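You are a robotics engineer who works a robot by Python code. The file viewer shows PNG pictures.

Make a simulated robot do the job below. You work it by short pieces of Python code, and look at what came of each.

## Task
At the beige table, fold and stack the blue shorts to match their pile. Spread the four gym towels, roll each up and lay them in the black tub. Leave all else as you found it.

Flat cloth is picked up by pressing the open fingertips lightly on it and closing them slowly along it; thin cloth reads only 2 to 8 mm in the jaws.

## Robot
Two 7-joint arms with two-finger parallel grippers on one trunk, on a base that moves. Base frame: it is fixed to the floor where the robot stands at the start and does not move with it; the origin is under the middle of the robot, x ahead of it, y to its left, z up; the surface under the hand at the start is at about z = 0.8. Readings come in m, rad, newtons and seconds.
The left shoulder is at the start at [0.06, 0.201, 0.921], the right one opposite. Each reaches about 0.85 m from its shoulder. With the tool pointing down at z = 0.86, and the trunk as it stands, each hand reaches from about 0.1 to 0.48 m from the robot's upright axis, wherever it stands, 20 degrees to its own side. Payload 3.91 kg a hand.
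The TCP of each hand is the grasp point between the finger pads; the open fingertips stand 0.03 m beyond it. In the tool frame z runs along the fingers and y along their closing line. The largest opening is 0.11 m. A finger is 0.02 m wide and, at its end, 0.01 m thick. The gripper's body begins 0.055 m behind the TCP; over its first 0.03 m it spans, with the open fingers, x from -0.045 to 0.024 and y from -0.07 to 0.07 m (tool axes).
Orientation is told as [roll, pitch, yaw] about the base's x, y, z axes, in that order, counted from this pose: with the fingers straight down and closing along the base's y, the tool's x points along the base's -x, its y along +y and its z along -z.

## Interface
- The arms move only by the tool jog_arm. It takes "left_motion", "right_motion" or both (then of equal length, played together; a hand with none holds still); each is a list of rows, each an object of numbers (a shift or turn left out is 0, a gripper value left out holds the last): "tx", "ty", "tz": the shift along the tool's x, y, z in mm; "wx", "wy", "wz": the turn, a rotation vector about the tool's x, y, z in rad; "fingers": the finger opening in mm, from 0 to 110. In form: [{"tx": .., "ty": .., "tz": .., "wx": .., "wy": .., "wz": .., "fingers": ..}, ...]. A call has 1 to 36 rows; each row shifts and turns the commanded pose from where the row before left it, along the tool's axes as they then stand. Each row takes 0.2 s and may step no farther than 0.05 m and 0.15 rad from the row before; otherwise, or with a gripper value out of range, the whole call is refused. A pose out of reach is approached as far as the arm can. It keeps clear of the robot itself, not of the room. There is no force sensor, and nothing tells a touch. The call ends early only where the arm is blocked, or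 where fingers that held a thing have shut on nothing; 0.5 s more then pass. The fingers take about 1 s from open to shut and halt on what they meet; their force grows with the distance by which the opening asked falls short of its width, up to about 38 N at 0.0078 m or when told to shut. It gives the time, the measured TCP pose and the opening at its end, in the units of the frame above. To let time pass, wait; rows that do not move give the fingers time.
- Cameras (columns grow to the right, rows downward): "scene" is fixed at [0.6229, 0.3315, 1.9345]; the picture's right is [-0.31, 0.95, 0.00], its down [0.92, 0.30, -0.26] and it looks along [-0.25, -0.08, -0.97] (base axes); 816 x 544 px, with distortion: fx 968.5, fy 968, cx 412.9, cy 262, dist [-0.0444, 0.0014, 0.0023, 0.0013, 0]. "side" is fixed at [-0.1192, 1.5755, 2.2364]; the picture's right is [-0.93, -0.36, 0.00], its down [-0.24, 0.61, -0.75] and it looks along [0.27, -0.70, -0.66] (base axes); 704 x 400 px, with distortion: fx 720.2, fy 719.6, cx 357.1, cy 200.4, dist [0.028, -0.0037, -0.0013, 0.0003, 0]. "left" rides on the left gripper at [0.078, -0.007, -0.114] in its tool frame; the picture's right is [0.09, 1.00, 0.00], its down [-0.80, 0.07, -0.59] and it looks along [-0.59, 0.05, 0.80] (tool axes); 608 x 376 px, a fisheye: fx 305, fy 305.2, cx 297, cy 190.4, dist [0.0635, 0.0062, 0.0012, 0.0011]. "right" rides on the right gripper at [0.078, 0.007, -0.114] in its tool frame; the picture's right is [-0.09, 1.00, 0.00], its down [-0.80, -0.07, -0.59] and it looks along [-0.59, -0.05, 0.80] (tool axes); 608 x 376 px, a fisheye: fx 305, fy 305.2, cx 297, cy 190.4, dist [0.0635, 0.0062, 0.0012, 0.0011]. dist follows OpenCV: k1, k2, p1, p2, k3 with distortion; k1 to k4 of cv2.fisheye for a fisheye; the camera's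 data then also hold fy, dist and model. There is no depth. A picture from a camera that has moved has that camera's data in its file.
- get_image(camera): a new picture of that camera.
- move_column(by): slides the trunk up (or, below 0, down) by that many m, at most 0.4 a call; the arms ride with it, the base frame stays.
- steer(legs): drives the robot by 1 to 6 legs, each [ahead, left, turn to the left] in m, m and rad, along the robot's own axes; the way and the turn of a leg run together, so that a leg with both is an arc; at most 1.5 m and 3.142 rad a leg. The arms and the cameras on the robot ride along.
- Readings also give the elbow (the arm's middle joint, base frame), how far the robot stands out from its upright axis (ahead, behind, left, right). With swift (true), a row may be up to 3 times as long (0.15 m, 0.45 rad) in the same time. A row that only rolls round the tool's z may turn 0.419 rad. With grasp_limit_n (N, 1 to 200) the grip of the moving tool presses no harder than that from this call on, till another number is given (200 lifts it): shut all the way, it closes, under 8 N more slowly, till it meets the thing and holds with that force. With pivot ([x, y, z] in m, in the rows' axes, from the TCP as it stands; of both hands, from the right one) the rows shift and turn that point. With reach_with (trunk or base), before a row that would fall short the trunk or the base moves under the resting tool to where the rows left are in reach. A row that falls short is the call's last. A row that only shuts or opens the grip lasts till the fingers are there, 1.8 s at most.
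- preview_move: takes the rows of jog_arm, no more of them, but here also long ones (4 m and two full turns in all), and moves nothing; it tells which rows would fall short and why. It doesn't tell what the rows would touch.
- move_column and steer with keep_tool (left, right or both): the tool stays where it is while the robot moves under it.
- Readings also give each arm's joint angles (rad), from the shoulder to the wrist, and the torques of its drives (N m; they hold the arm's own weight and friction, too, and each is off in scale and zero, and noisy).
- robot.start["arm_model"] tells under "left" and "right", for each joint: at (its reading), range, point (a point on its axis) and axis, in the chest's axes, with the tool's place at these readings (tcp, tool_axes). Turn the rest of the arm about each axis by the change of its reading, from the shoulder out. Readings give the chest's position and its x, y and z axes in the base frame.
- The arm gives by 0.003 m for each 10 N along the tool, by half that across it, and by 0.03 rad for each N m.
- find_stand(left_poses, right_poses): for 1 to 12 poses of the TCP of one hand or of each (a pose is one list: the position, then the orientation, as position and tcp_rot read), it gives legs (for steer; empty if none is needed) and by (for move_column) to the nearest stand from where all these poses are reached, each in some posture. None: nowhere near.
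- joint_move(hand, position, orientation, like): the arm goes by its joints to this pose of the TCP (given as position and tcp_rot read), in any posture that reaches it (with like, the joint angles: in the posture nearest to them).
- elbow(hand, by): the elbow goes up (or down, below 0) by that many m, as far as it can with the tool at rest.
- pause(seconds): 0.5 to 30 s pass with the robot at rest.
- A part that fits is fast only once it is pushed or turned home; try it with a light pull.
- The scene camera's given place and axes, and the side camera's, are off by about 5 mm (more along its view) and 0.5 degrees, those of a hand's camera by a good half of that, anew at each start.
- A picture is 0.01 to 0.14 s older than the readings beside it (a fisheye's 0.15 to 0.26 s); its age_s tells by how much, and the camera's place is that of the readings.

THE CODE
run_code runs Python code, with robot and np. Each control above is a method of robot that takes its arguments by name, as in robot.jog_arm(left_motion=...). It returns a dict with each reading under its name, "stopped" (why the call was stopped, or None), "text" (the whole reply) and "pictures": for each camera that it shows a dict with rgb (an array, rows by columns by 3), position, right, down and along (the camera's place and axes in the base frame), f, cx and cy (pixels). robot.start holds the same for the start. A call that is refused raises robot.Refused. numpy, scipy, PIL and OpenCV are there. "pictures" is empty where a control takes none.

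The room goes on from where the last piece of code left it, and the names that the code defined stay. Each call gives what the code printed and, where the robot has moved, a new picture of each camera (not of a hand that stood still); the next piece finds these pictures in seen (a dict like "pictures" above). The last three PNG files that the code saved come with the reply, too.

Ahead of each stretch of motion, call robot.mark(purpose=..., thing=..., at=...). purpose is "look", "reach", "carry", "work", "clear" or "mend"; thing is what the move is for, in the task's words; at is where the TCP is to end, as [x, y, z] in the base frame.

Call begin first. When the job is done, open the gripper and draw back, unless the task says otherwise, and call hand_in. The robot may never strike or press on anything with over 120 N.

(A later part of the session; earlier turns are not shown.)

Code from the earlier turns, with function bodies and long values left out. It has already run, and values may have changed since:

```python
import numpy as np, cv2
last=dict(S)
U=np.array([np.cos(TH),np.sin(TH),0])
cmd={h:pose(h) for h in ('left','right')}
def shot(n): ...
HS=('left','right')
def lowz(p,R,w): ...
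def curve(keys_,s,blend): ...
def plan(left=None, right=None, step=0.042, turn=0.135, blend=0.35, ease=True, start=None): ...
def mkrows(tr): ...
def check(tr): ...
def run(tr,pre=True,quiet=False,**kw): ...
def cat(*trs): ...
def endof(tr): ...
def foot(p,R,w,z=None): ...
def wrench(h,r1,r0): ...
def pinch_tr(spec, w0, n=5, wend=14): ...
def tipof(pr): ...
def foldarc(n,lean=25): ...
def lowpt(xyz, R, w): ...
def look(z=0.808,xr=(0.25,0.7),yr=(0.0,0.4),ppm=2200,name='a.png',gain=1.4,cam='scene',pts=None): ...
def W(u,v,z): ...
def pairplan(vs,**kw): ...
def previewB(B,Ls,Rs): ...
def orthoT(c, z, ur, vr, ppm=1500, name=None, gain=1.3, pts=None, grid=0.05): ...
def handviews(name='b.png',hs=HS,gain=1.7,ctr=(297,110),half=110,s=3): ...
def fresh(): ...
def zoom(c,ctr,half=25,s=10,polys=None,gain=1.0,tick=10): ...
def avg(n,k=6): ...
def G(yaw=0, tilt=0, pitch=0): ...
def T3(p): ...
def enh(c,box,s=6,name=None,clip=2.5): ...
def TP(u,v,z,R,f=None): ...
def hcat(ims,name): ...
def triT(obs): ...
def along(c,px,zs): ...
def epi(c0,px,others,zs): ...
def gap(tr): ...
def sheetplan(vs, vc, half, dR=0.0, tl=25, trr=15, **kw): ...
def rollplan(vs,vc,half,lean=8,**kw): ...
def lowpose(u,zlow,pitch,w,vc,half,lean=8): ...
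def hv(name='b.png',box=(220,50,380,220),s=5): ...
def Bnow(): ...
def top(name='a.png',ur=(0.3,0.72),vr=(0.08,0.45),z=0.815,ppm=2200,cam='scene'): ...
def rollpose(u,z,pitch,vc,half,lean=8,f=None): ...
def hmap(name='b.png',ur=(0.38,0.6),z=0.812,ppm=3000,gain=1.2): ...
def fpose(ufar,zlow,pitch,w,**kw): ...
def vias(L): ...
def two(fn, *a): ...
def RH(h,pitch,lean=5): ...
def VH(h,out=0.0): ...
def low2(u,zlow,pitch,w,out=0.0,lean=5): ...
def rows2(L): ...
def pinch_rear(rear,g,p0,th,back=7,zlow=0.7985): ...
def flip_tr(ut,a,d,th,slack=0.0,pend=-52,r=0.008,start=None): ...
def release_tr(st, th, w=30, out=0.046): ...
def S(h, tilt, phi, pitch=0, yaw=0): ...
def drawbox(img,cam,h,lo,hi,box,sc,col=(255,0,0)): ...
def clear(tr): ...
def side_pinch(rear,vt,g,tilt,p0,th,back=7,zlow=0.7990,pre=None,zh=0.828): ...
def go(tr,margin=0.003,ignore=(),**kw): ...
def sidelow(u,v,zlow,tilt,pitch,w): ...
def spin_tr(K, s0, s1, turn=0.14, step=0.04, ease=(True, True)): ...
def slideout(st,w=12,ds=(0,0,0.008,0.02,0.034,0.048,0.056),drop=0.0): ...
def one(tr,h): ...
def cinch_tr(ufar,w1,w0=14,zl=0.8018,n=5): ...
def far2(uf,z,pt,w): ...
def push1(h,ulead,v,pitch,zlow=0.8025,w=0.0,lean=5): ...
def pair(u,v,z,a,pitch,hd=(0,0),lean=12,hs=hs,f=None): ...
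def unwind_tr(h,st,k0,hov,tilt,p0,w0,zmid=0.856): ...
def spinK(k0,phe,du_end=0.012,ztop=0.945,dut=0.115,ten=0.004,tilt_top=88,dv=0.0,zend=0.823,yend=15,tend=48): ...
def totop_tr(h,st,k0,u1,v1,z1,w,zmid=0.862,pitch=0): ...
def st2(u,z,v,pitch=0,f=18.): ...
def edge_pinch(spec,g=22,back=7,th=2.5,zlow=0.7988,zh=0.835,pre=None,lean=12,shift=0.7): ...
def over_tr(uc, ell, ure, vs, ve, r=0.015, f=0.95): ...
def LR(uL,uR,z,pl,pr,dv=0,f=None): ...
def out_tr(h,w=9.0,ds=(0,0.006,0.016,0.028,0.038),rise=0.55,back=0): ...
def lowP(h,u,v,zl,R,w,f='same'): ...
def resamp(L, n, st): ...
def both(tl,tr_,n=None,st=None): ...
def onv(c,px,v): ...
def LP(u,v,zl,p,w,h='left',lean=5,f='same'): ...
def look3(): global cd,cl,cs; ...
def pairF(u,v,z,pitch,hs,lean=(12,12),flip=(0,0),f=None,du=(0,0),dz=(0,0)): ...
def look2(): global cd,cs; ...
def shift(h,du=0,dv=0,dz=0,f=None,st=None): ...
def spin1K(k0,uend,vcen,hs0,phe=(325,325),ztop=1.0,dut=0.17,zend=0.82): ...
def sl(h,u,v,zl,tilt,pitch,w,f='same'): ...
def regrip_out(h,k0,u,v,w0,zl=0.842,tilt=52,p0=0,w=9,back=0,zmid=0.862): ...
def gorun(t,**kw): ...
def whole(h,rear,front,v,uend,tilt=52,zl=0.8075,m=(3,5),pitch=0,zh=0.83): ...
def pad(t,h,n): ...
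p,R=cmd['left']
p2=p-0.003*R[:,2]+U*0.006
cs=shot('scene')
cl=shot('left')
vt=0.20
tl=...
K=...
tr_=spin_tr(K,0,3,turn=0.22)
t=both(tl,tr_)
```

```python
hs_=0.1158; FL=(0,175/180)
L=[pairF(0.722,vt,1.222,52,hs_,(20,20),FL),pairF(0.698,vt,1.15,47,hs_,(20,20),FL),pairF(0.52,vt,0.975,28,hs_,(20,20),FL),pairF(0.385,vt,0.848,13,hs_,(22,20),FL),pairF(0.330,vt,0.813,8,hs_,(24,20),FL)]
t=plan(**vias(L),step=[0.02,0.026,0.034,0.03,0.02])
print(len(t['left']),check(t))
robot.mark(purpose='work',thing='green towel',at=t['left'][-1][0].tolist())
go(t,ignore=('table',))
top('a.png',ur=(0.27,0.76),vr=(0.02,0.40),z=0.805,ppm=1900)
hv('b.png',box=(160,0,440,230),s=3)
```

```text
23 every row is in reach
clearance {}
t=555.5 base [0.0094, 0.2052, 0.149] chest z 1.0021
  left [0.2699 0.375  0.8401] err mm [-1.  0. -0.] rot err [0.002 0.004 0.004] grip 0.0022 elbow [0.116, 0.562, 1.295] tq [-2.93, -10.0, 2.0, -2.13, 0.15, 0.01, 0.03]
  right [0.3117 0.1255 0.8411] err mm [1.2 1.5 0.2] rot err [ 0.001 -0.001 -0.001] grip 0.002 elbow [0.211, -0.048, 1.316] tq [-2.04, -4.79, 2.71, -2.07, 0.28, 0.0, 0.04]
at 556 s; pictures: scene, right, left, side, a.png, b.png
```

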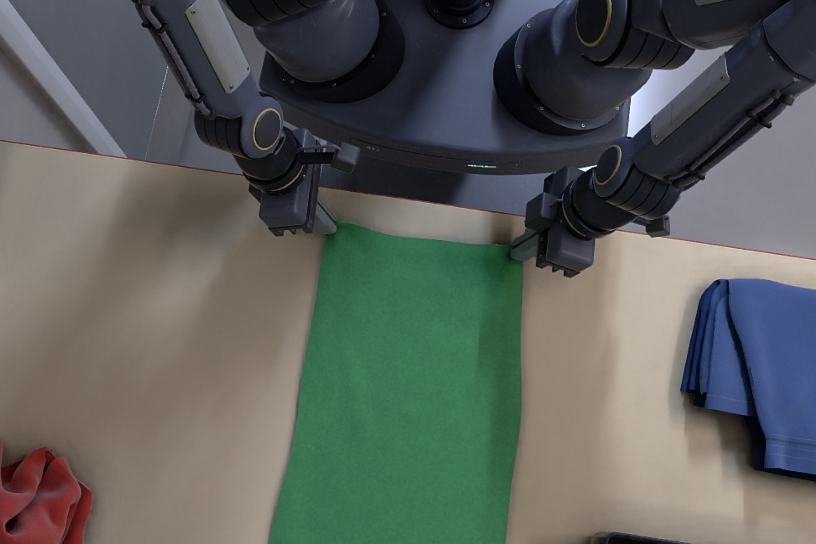

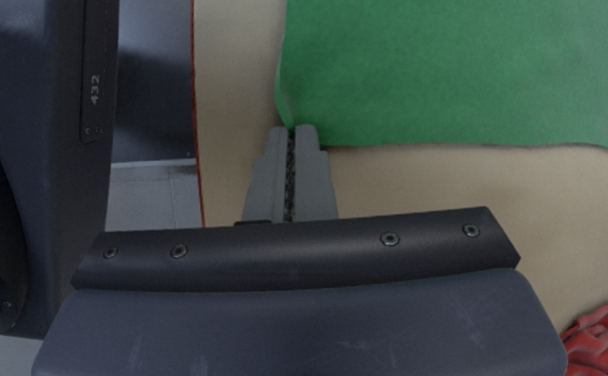

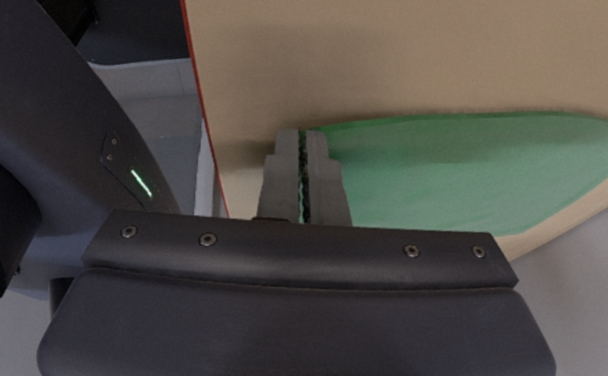

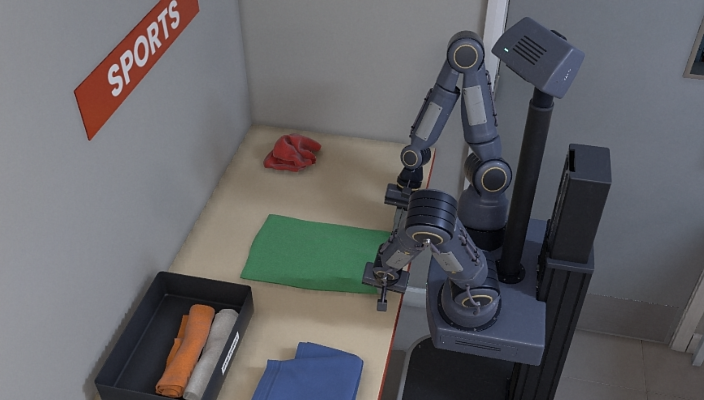

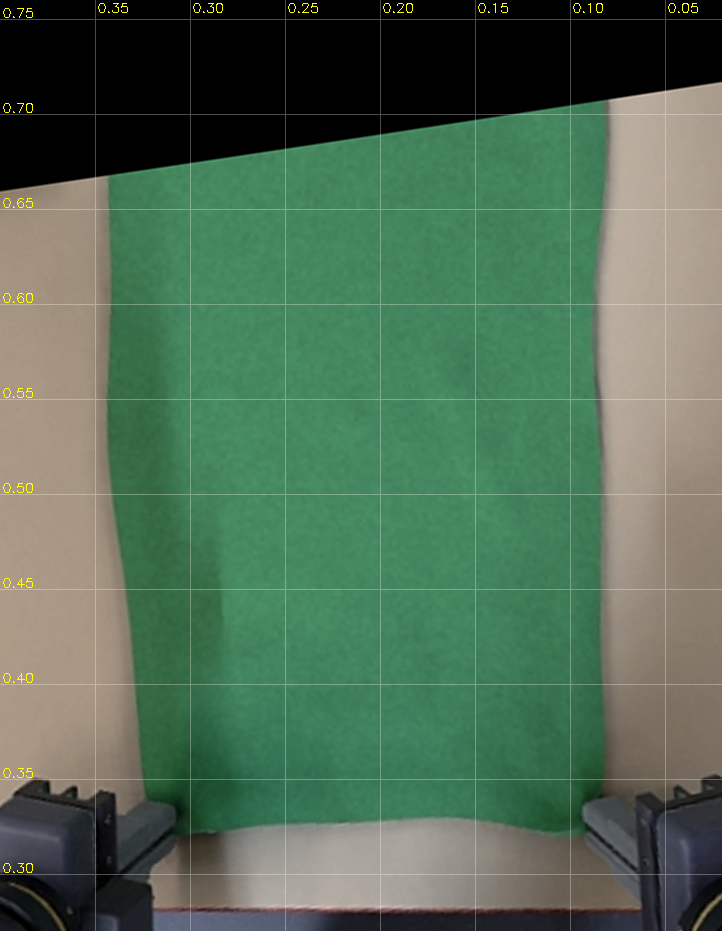

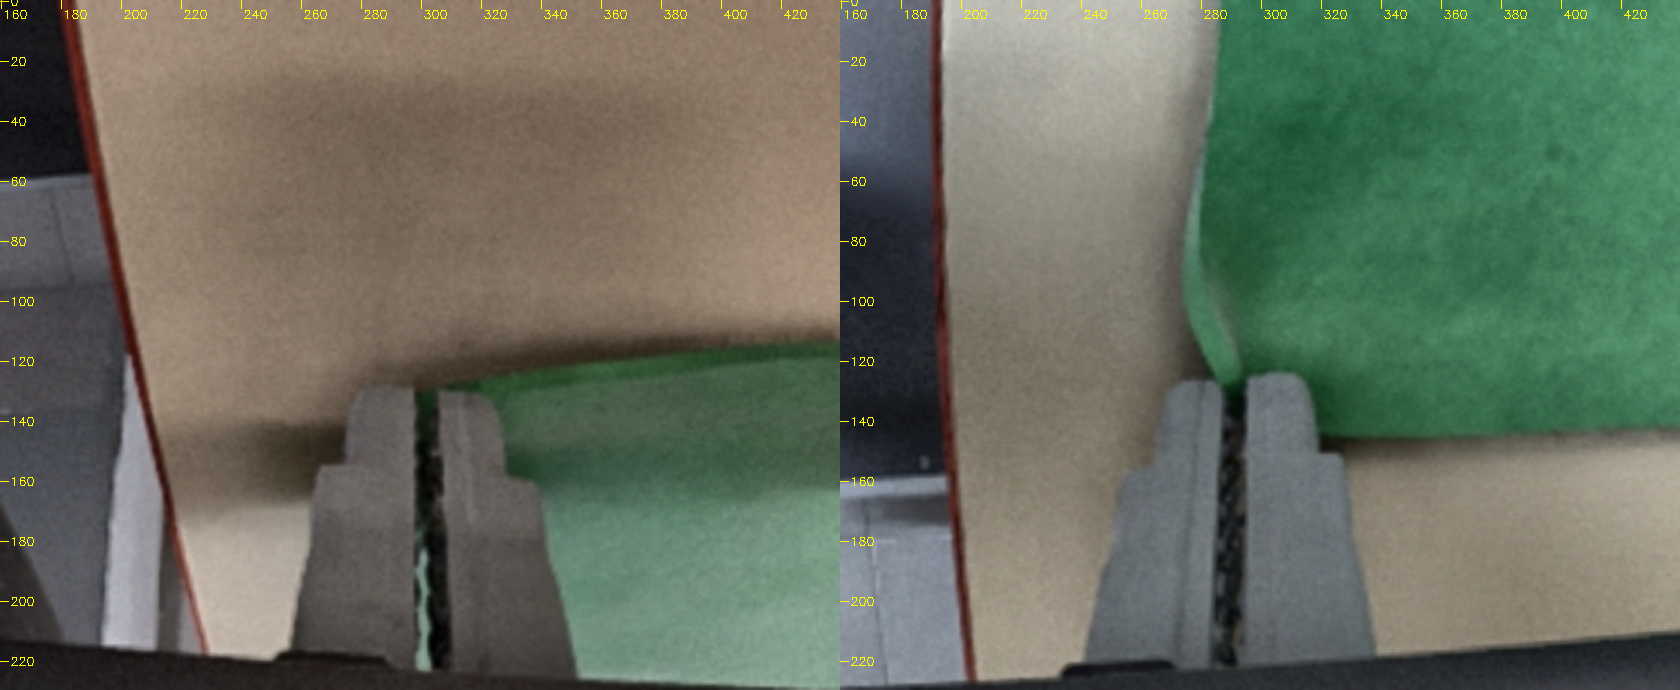

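```python
t1=rows2([(shift('left',f=31.),shift('right',f=31.))]*2)
t2=plan(left=[shift('left',-0.004,0.008,0.03)],right=[shift('right',0,-0.008,0.03)],step=0.02,ease=False); st=endof(t2)
hov=sidelow([0.328,0.328],[0.303,0.102],0.828,53,3,31.0)
u0,v0,z0=T3(tipof(st['right'])); u1,v1,z1=T3(tipof(hov[1][:2]))
K={'right':[(0,175,20,8,0,u0,v0,z0),(1,115,28,4,0,0.368,0.085,0.862),(2,40,45,3,0,0.35,0.096,0.852),(3,0,53,3,0,u1,v1,z1)]}
tr_=spin_tr(K,0,3,turn=0.30,ease=(False,True))
tl=plan(left=[hov[0]],start=st)
t=cat(t1,t2,both(tl,tr_,st=st)); print(len(t['left']),check(t))
robot.mark(purpose='clear',thing='green towel',at=hov[0][0].tolist())
go(t,swift=True,ignore=('table',))
hcat([orthoT(shot('left'),0.805,(0.28,0.39),(0.25,0.36),6000,gain=1.2,grid=0.01),orthoT(shot('right'),0.805,(0.28,0.39),(0.05,0.16),6000,gain=1.2,grid=0.01)],'a.png')
top('b.png',ur=(0.27,0.45),vr=(0.04,0.37),z=0.805,ppm=3200)
```

```text
15 every row is in reach
clearance {}
t=559.6 base [0.0094, 0.2052, 0.149] chest z 1.0023
  left [0.2706 0.3738 0.8558] err mm [-1.3 -0.3  0.6] rot err [ 0.001  0.002 -0.001] grip 0.0314 elbow [0.099, 0.652, 1.233] tq [-3.63, -13.62, 2.9, -0.47, 0.38, 0.5, 0.03]
  right [0.3116 0.1293 0.8546] err mm [ 0.8  1.1 -0.6] rot err [ 0.004 -0.002 -0.003] grip 0.0309 elbow [0.248, -0.163, 1.25] tq [-3.06, -9.18, 4.0, -0.82, 0.49, 0.95, 0.08]
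at 560 s; pictures: scene, right, left, side, a.png, b.png
```

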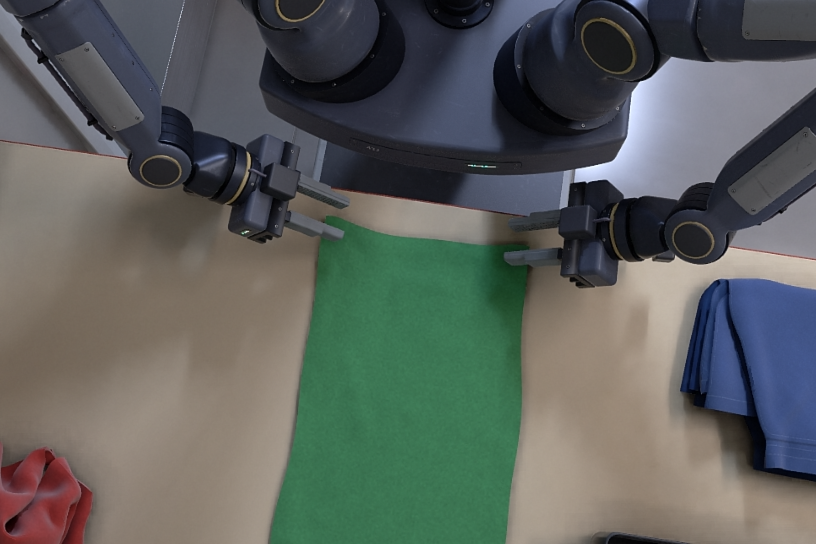

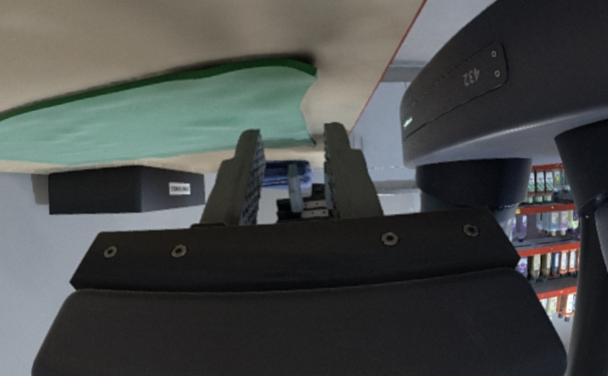

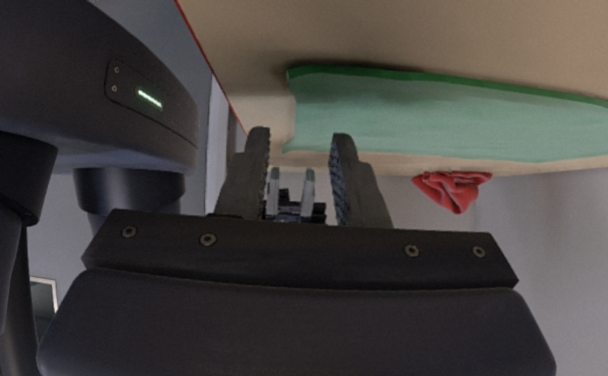

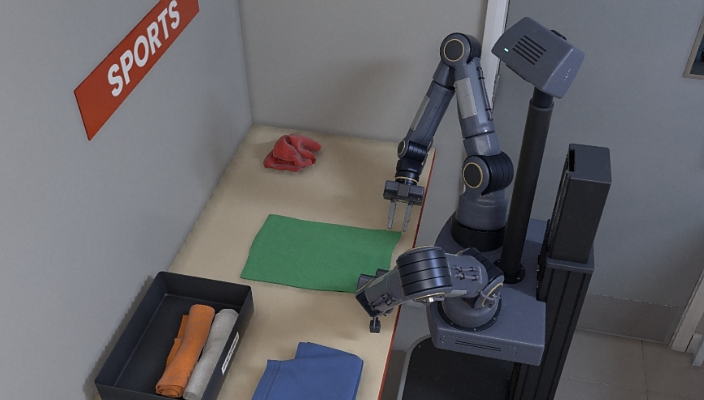

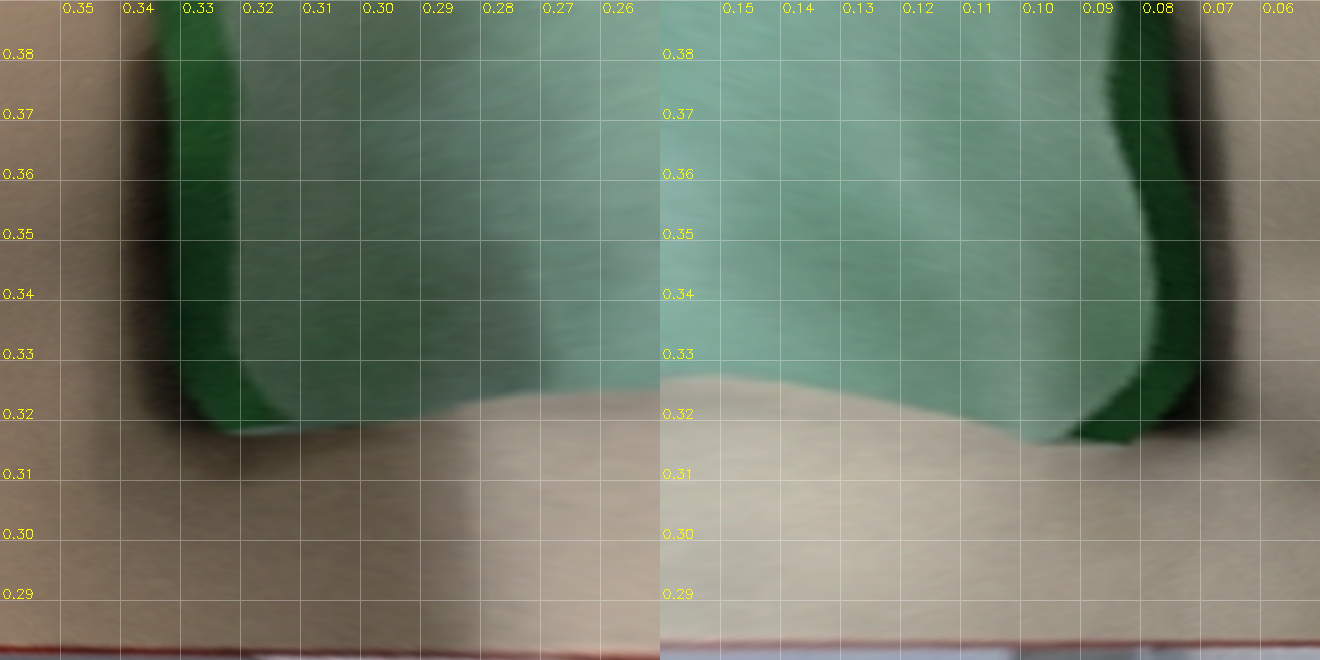

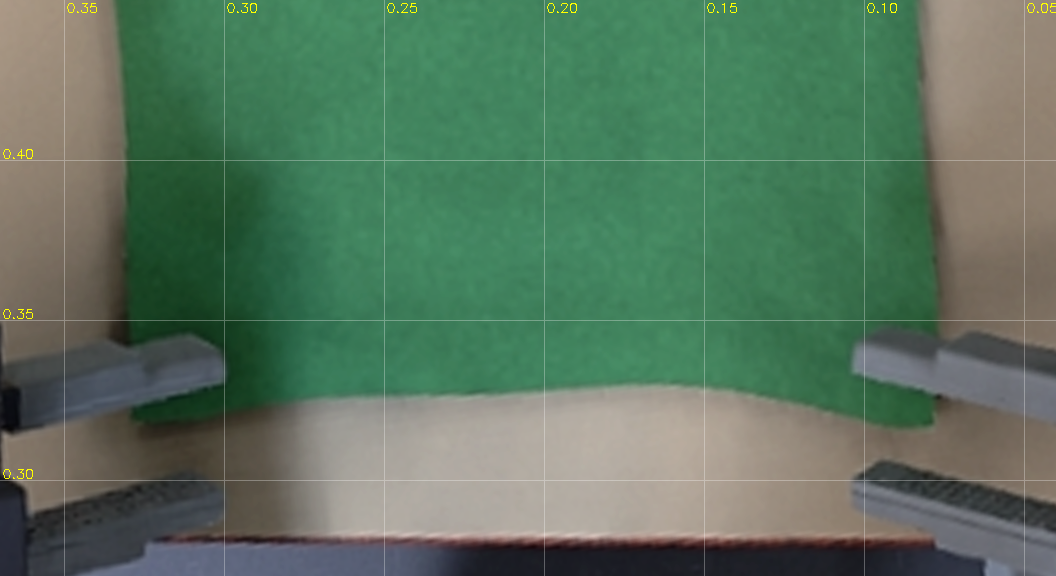

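```python
edge=np.array([0.3195,0.3178]); vtip=np.array([0.305,0.101])
tp1,tp2,ut=side_pinch(edge,vtip,26,53,3,2.5,back=6,zlow=0.7990,zh=0.815)
robot.mark(purpose='reach',thing='green towel',at=tp2['left'][-1][0].tolist())
go(cat(tp1,tp2),ignore=('table',))
hv('c.png')
ws=[last[h+'_grip_width'] for h in HS]; print(ws)
if min(ws)>0.0018:
    K=spin1K([(53,3,0),(53,3,0)],0.385,0.205,0.106,phe=(330,330))
    ts=spin_tr(K,0,5,turn=0.175); print(len(ts['left']),check(ts))
    robot.mark(purpose='work',thing='green towel',at=ts['left'][-1][0].tolist())
    go(ts,ignore=('table',),swift=True)
    hv('a.png',box=(200,20,400,230),s=4)
    top('b.png',ur=(0.3,0.72),vr=(0.02,0.39),z=0.812,ppm=2400)
```

```text
clearance {('left', 'table'): (0.017, 1), ('right', 'table'): (0.017, 1)}
t=561.5 base [0.0094, 0.2052, 0.149] chest z 1.0023
  left [0.2829 0.3776 0.8285] err mm [-2.3 -0.6  1.1] rot err [-0.002  0.    -0.003] grip 0.0029 elbow [0.121, 0.672, 1.202] tq [-2.78, -14.31, 1.91, -1.59, 0.07, -0.38, 0.03]
  right [0.3232 0.1305 0.8281] err mm [0.2 1.3 0.7] rot err [ 0.009 -0.002  0.003] grip 0.0039 elbow [0.277, -0.175, 1.22] tq [-2.55, -8.97, 3.34, -0.13, 0.12, -0.26, 0.09]
[0.0029, 0.0039]
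36 every row is in reach
clearance {('left', 'pileA'): (0.029, 0)}
t=569.2 base [0.0094, 0.2052, 0.149] chest z 1.0021
  left [0.3203 0.3855 0.8399] err mm [-1.7 -0.9 -0.2] rot err [0.001 0.008 0.001] grip 0.0027 elbow [0.173, 0.554, 1.278] tq [-3.33, -13.16, 0.25, -1.74, 0.22, 0.17, 0.1]
  right [0.3618 0.1385 0.8388] err mm [ 0.3  1.6 -1.3] rot err [-0.001  0.007  0.   ] grip 0.0029 elbow [0.281, -0.046, 1.281] tq [-2.29, -8.5, 0.34, -1.24, 0.21, 0.48, 0.18]
at 569 s; pictures: scene, right, left, side, c.png, a.png, b.png
```

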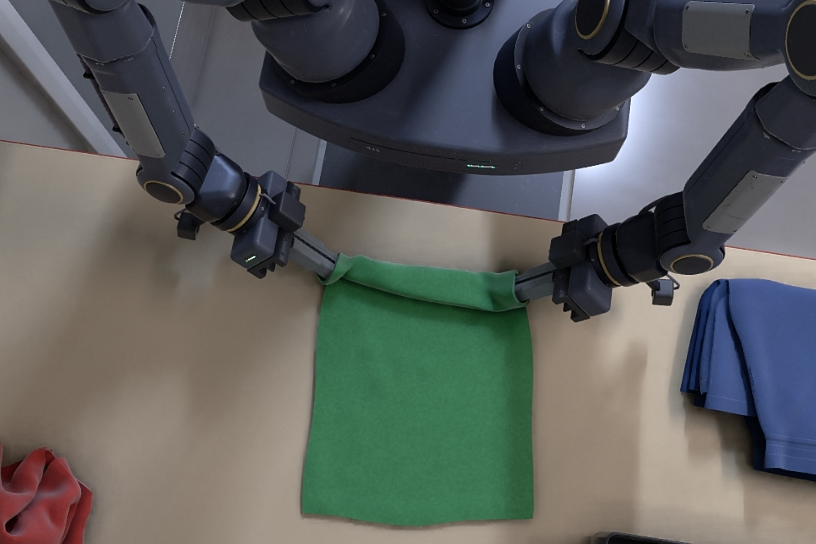

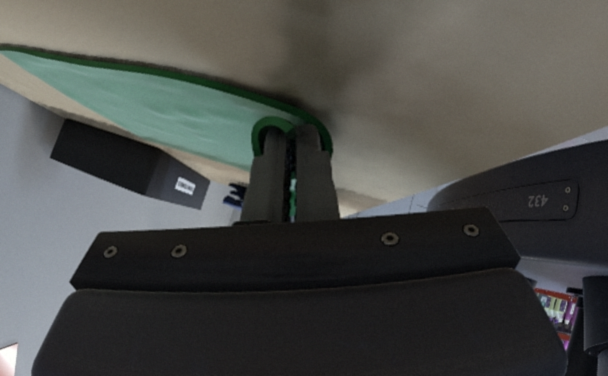

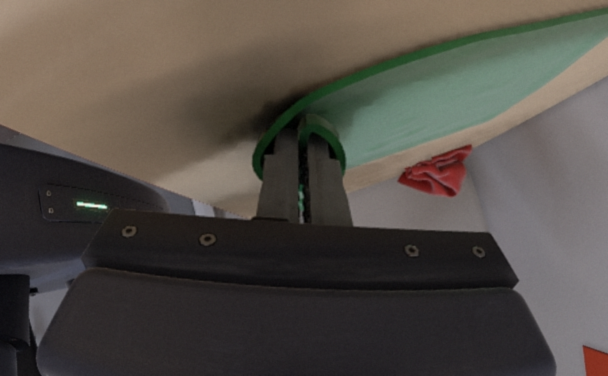

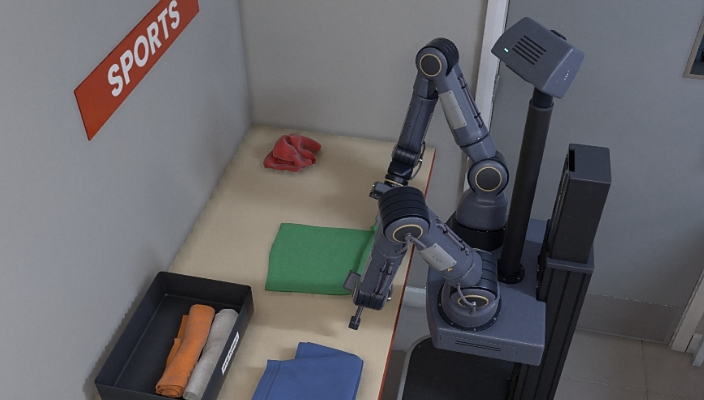

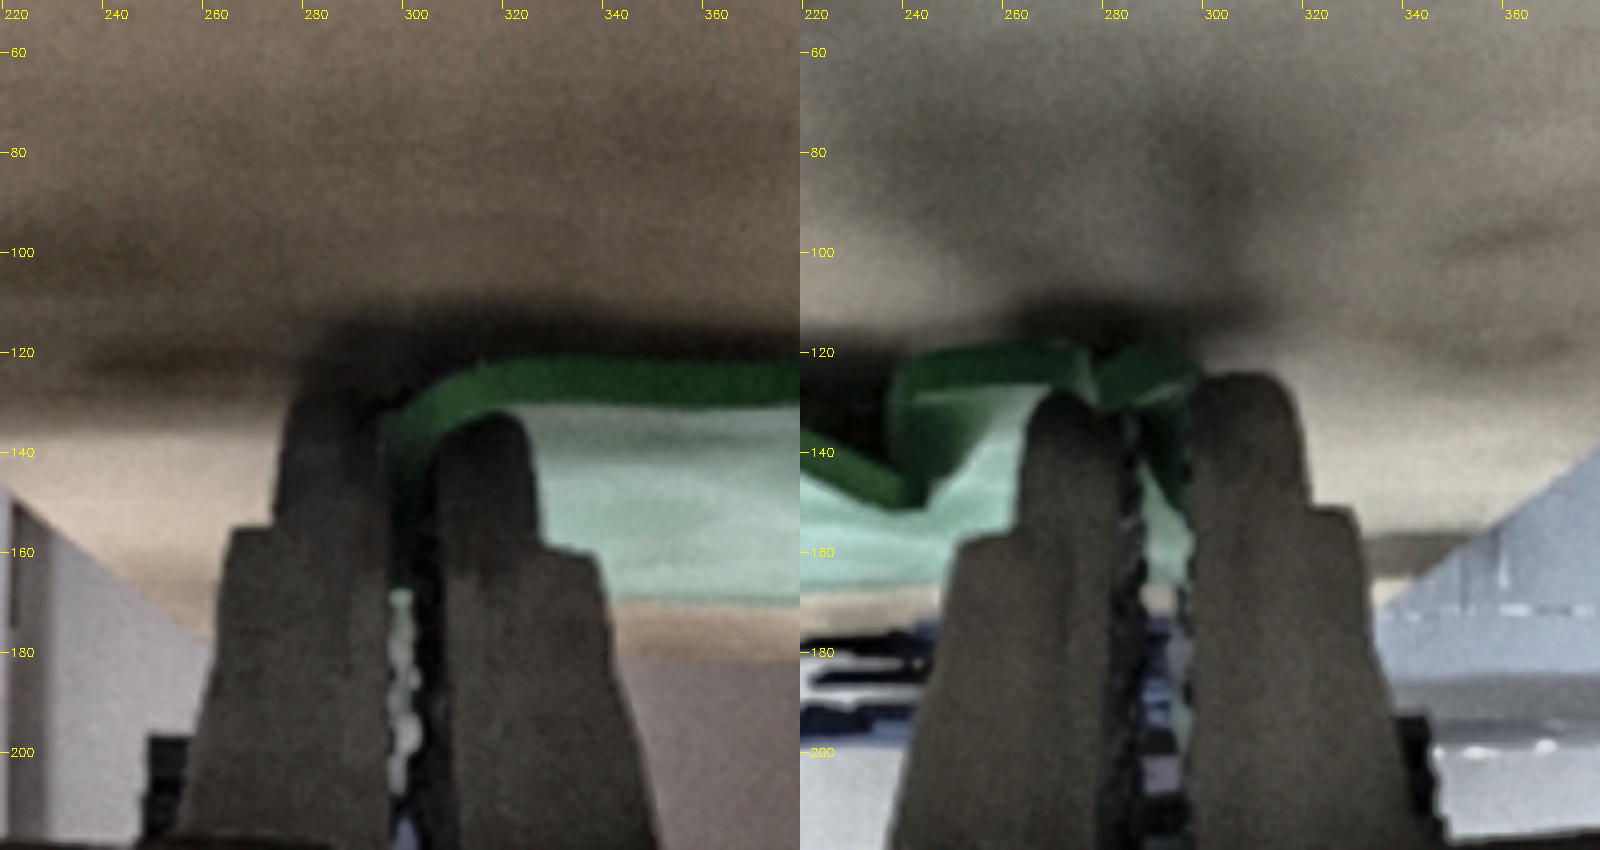

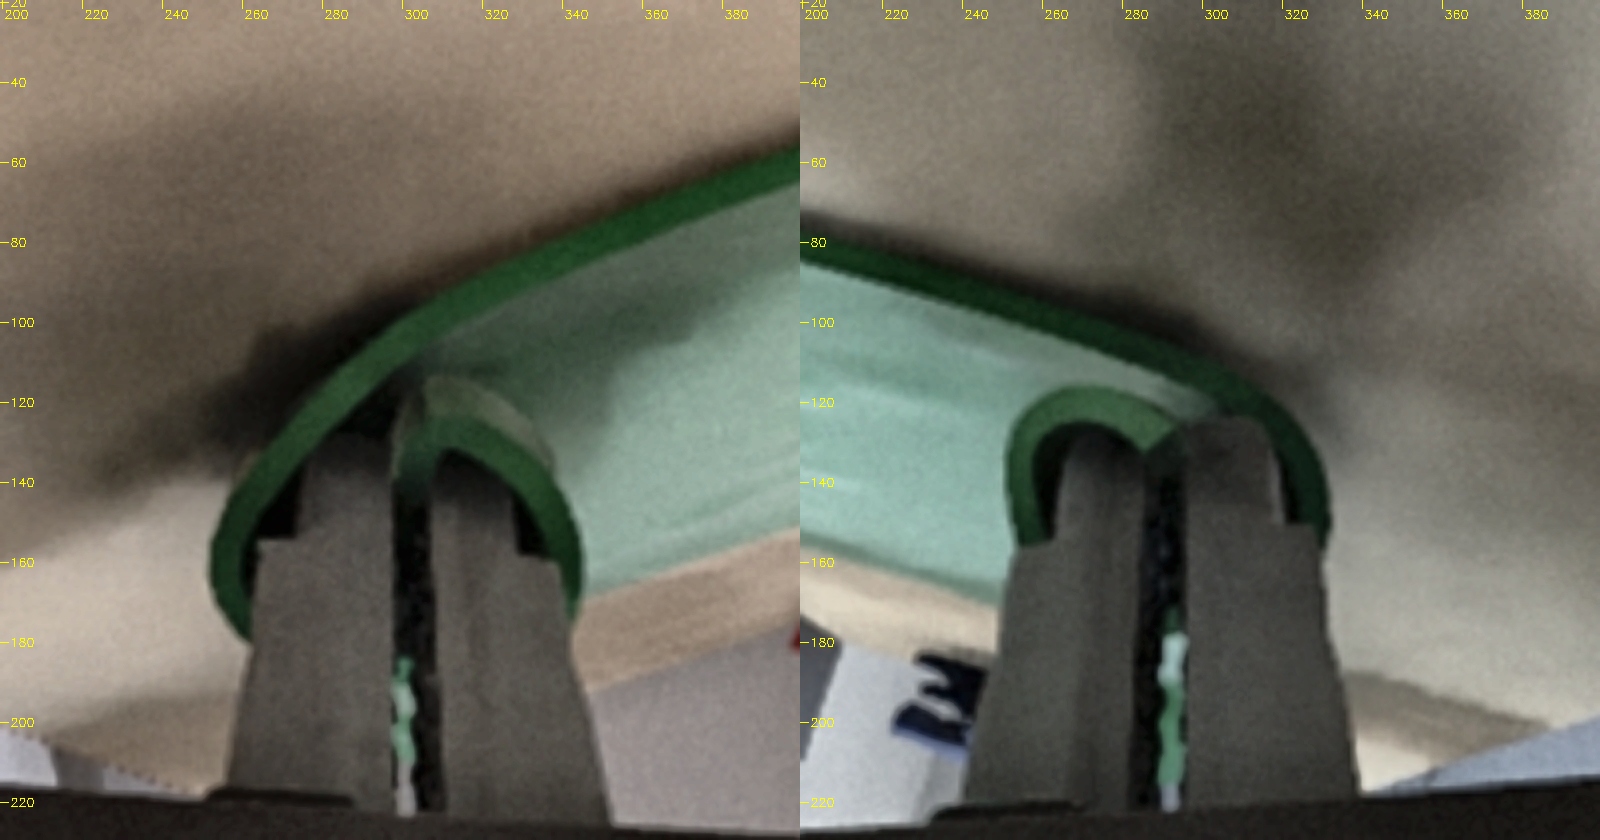

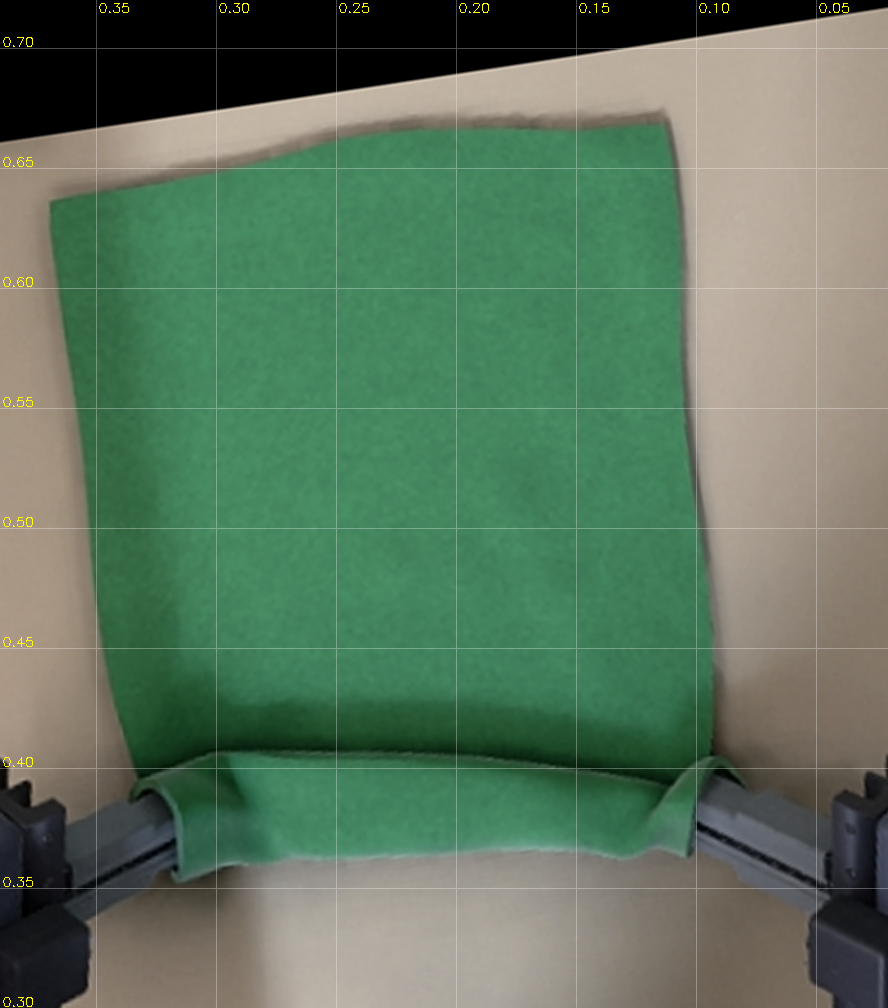

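```python
t=regrip_out('right',(330,48,0,17),0.385,0.112,56)
robot.mark(purpose='reach',thing='green towel',at=t['right'][-1][0].tolist())
go(t,swift=True,ignore=('table',))
hv('a.png',box=(200,20,400,230),s=4)
top('b.png',ur=(0.32,0.46),vr=(0.02,0.39),z=0.82,ppm=3200)
```

```text
22 every row is in reach
clearance {}
t=574.4 base [0.0094, 0.2052, 0.149] chest z 1.0021
  left [0.3205 0.3867 0.8405] err mm [-1.5  0.3  0.4] rot err [ 0.005  0.001 -0.002] grip 0.0027 elbow [0.172, 0.554, 1.279] tq [-4.03, -12.21, 1.62, -1.13, 0.31, 0.59, 0.06]
  right [0.3678 0.1482 0.8681] err mm [ 1.4  0.7 -0.2] rot err [0.003 0.002 0.   ] grip 0.0559 elbow [0.267, -0.162, 1.238] tq [-3.34, -10.02, 5.13, -1.69, 0.62, 0.78, 0.09]
at 574 s; pictures: scene, right, side, a.png, b.png
```

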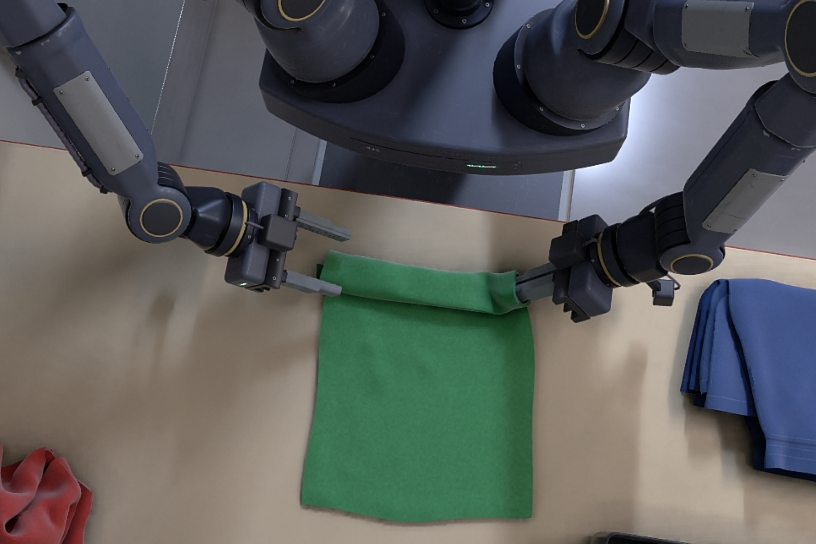

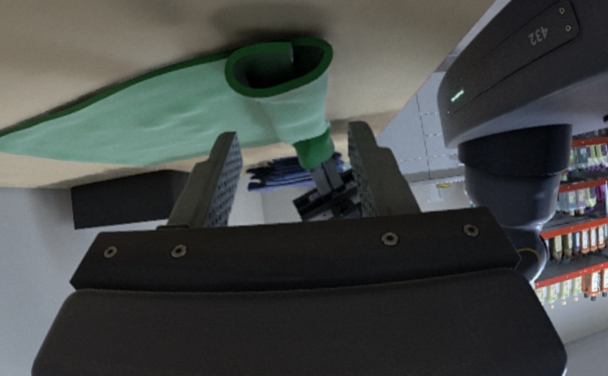

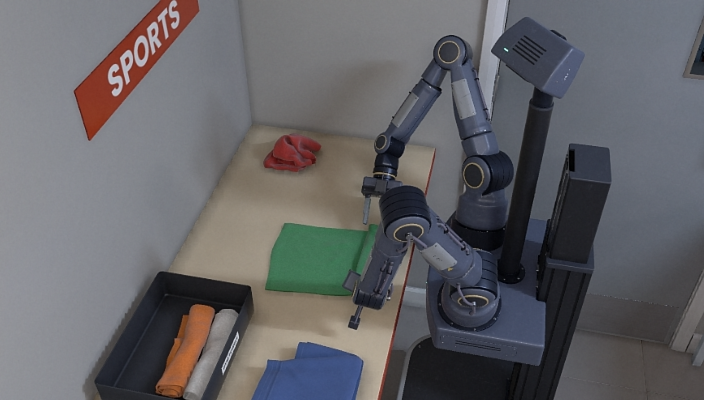

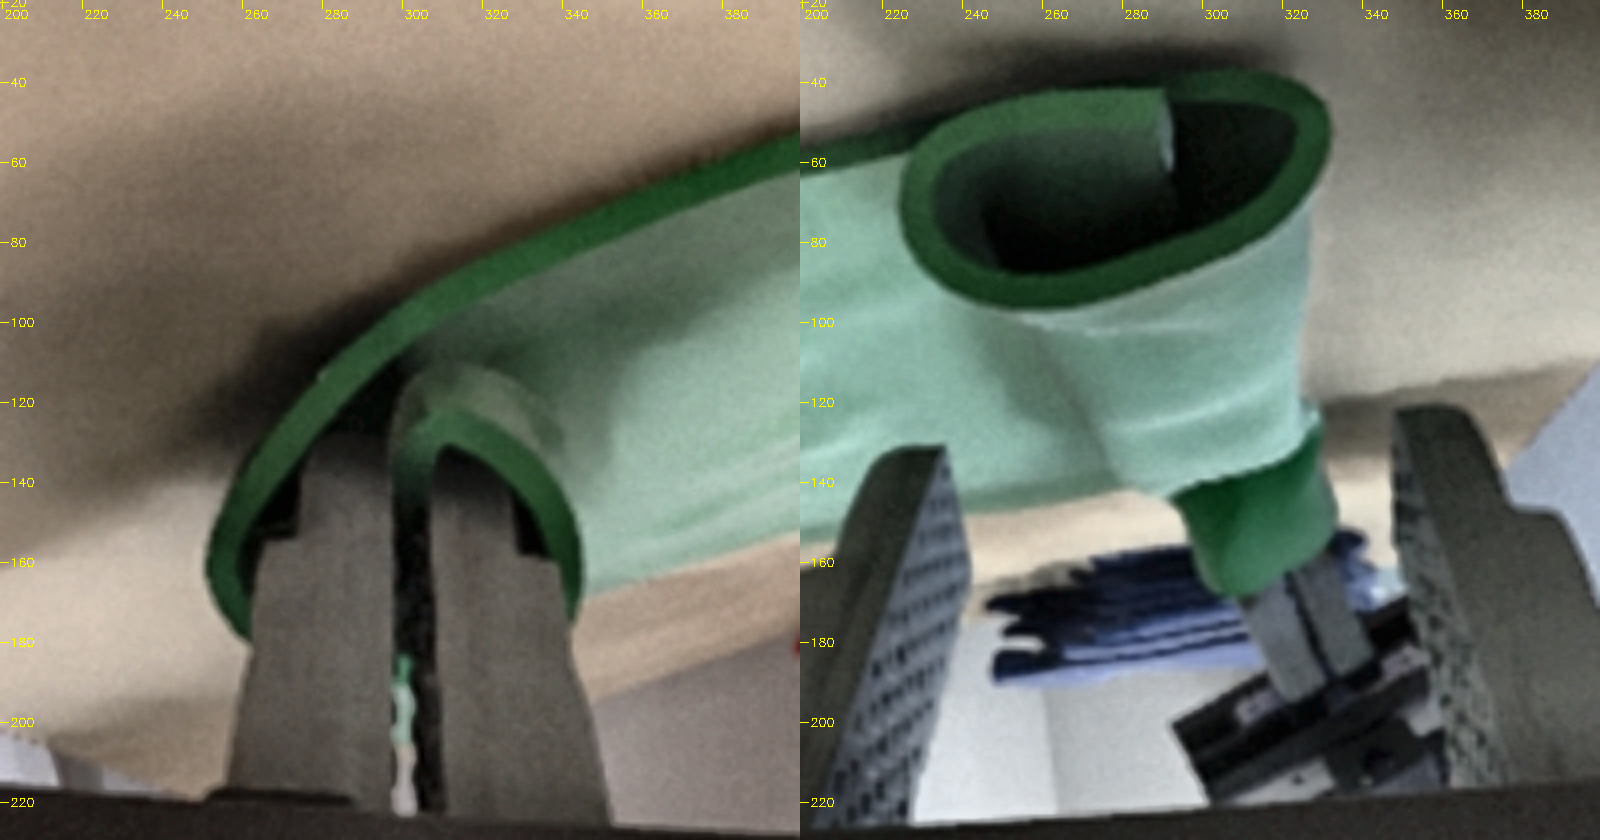

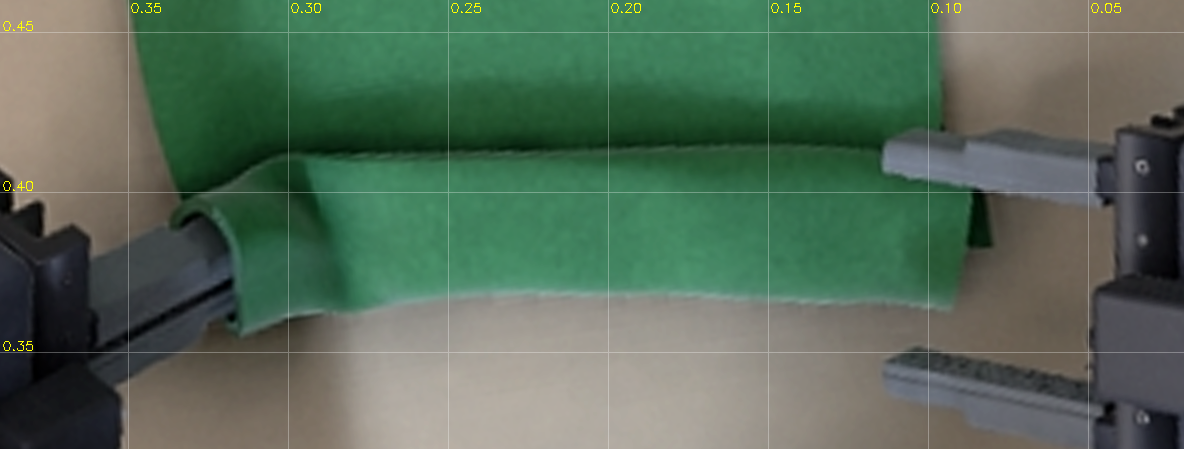

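```python
t1,t2=whole('right',0.364,0.414,0.122,0.378)
robot.mark(purpose='reach',thing='green towel',at=t2['right'][-1][0].tolist())
ok=gorun(cat(t1,t2),ignore=('table',)); print(ok)
if ok:
    t=regrip_out('left',(330,48,0,17),0.382,0.310,62)
    robot.mark(purpose='reach',thing='green towel',at=t['left'][-1][0].tolist())
    go(t,swift=True,ignore=('table',))
hv('a.png',box=(200,20,400,230),s=4)
top('b.png',ur=(0.32,0.70),vr=(0.04,0.41),z=0.82,ppm=2600)
```

```text
clearance {('right', 'table'): (0.028, 2)}
t=577.4 base [0.0094, 0.2052, 0.149] chest z 1.0021
  left [0.3206 0.3867 0.8405] err mm [-1.4  0.3  0.4] rot err [ 0.005  0.001 -0.002] grip 0.0027 elbow [0.172, 0.555, 1.279] tq [-3.94, -12.28, 1.49, -1.32, 0.25, 0.56, 0.08]
  right [0.3595 0.1573 0.8333] err mm [ 1.5  1.  -0.5] rot err [0.001 0.004 0.001] grip 0.0084 elbow [0.296, -0.169, 1.209] tq [-3.62, -10.13, 5.33, -1.07, 0.42, 0.74, 0.1]
True
22 every row is in reach
clearance {('left', 'pileA'): (0.03, 3), ('left', 'pileB'): (0.021, 5)}
t=582.7 base [0.0094, 0.2052, 0.149] chest z 1.0018
  left [0.3242 0.3892 0.8683] err mm [-0.9 -0.1 -0. ] rot err [ 0.006 -0.005 -0.005] grip 0.0619 elbow [0.127, 0.631, 1.244] tq [-3.48, -15.31, 3.12, -1.49, 0.44, 0.52, -0.02]
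  right [0.3595 0.1574 0.8333] err mm [ 1.5  1.1 -0.5] rot err [0.001 0.004 0.001] grip 0.0084 elbow [0.296, -0.169, 1.209] tq [-3.82, -10.26, 5.44, -0.89, 0.48, 0.72, 0.07]
at 583 s; pictures: scene, right, left, side, a.png, b.png
```

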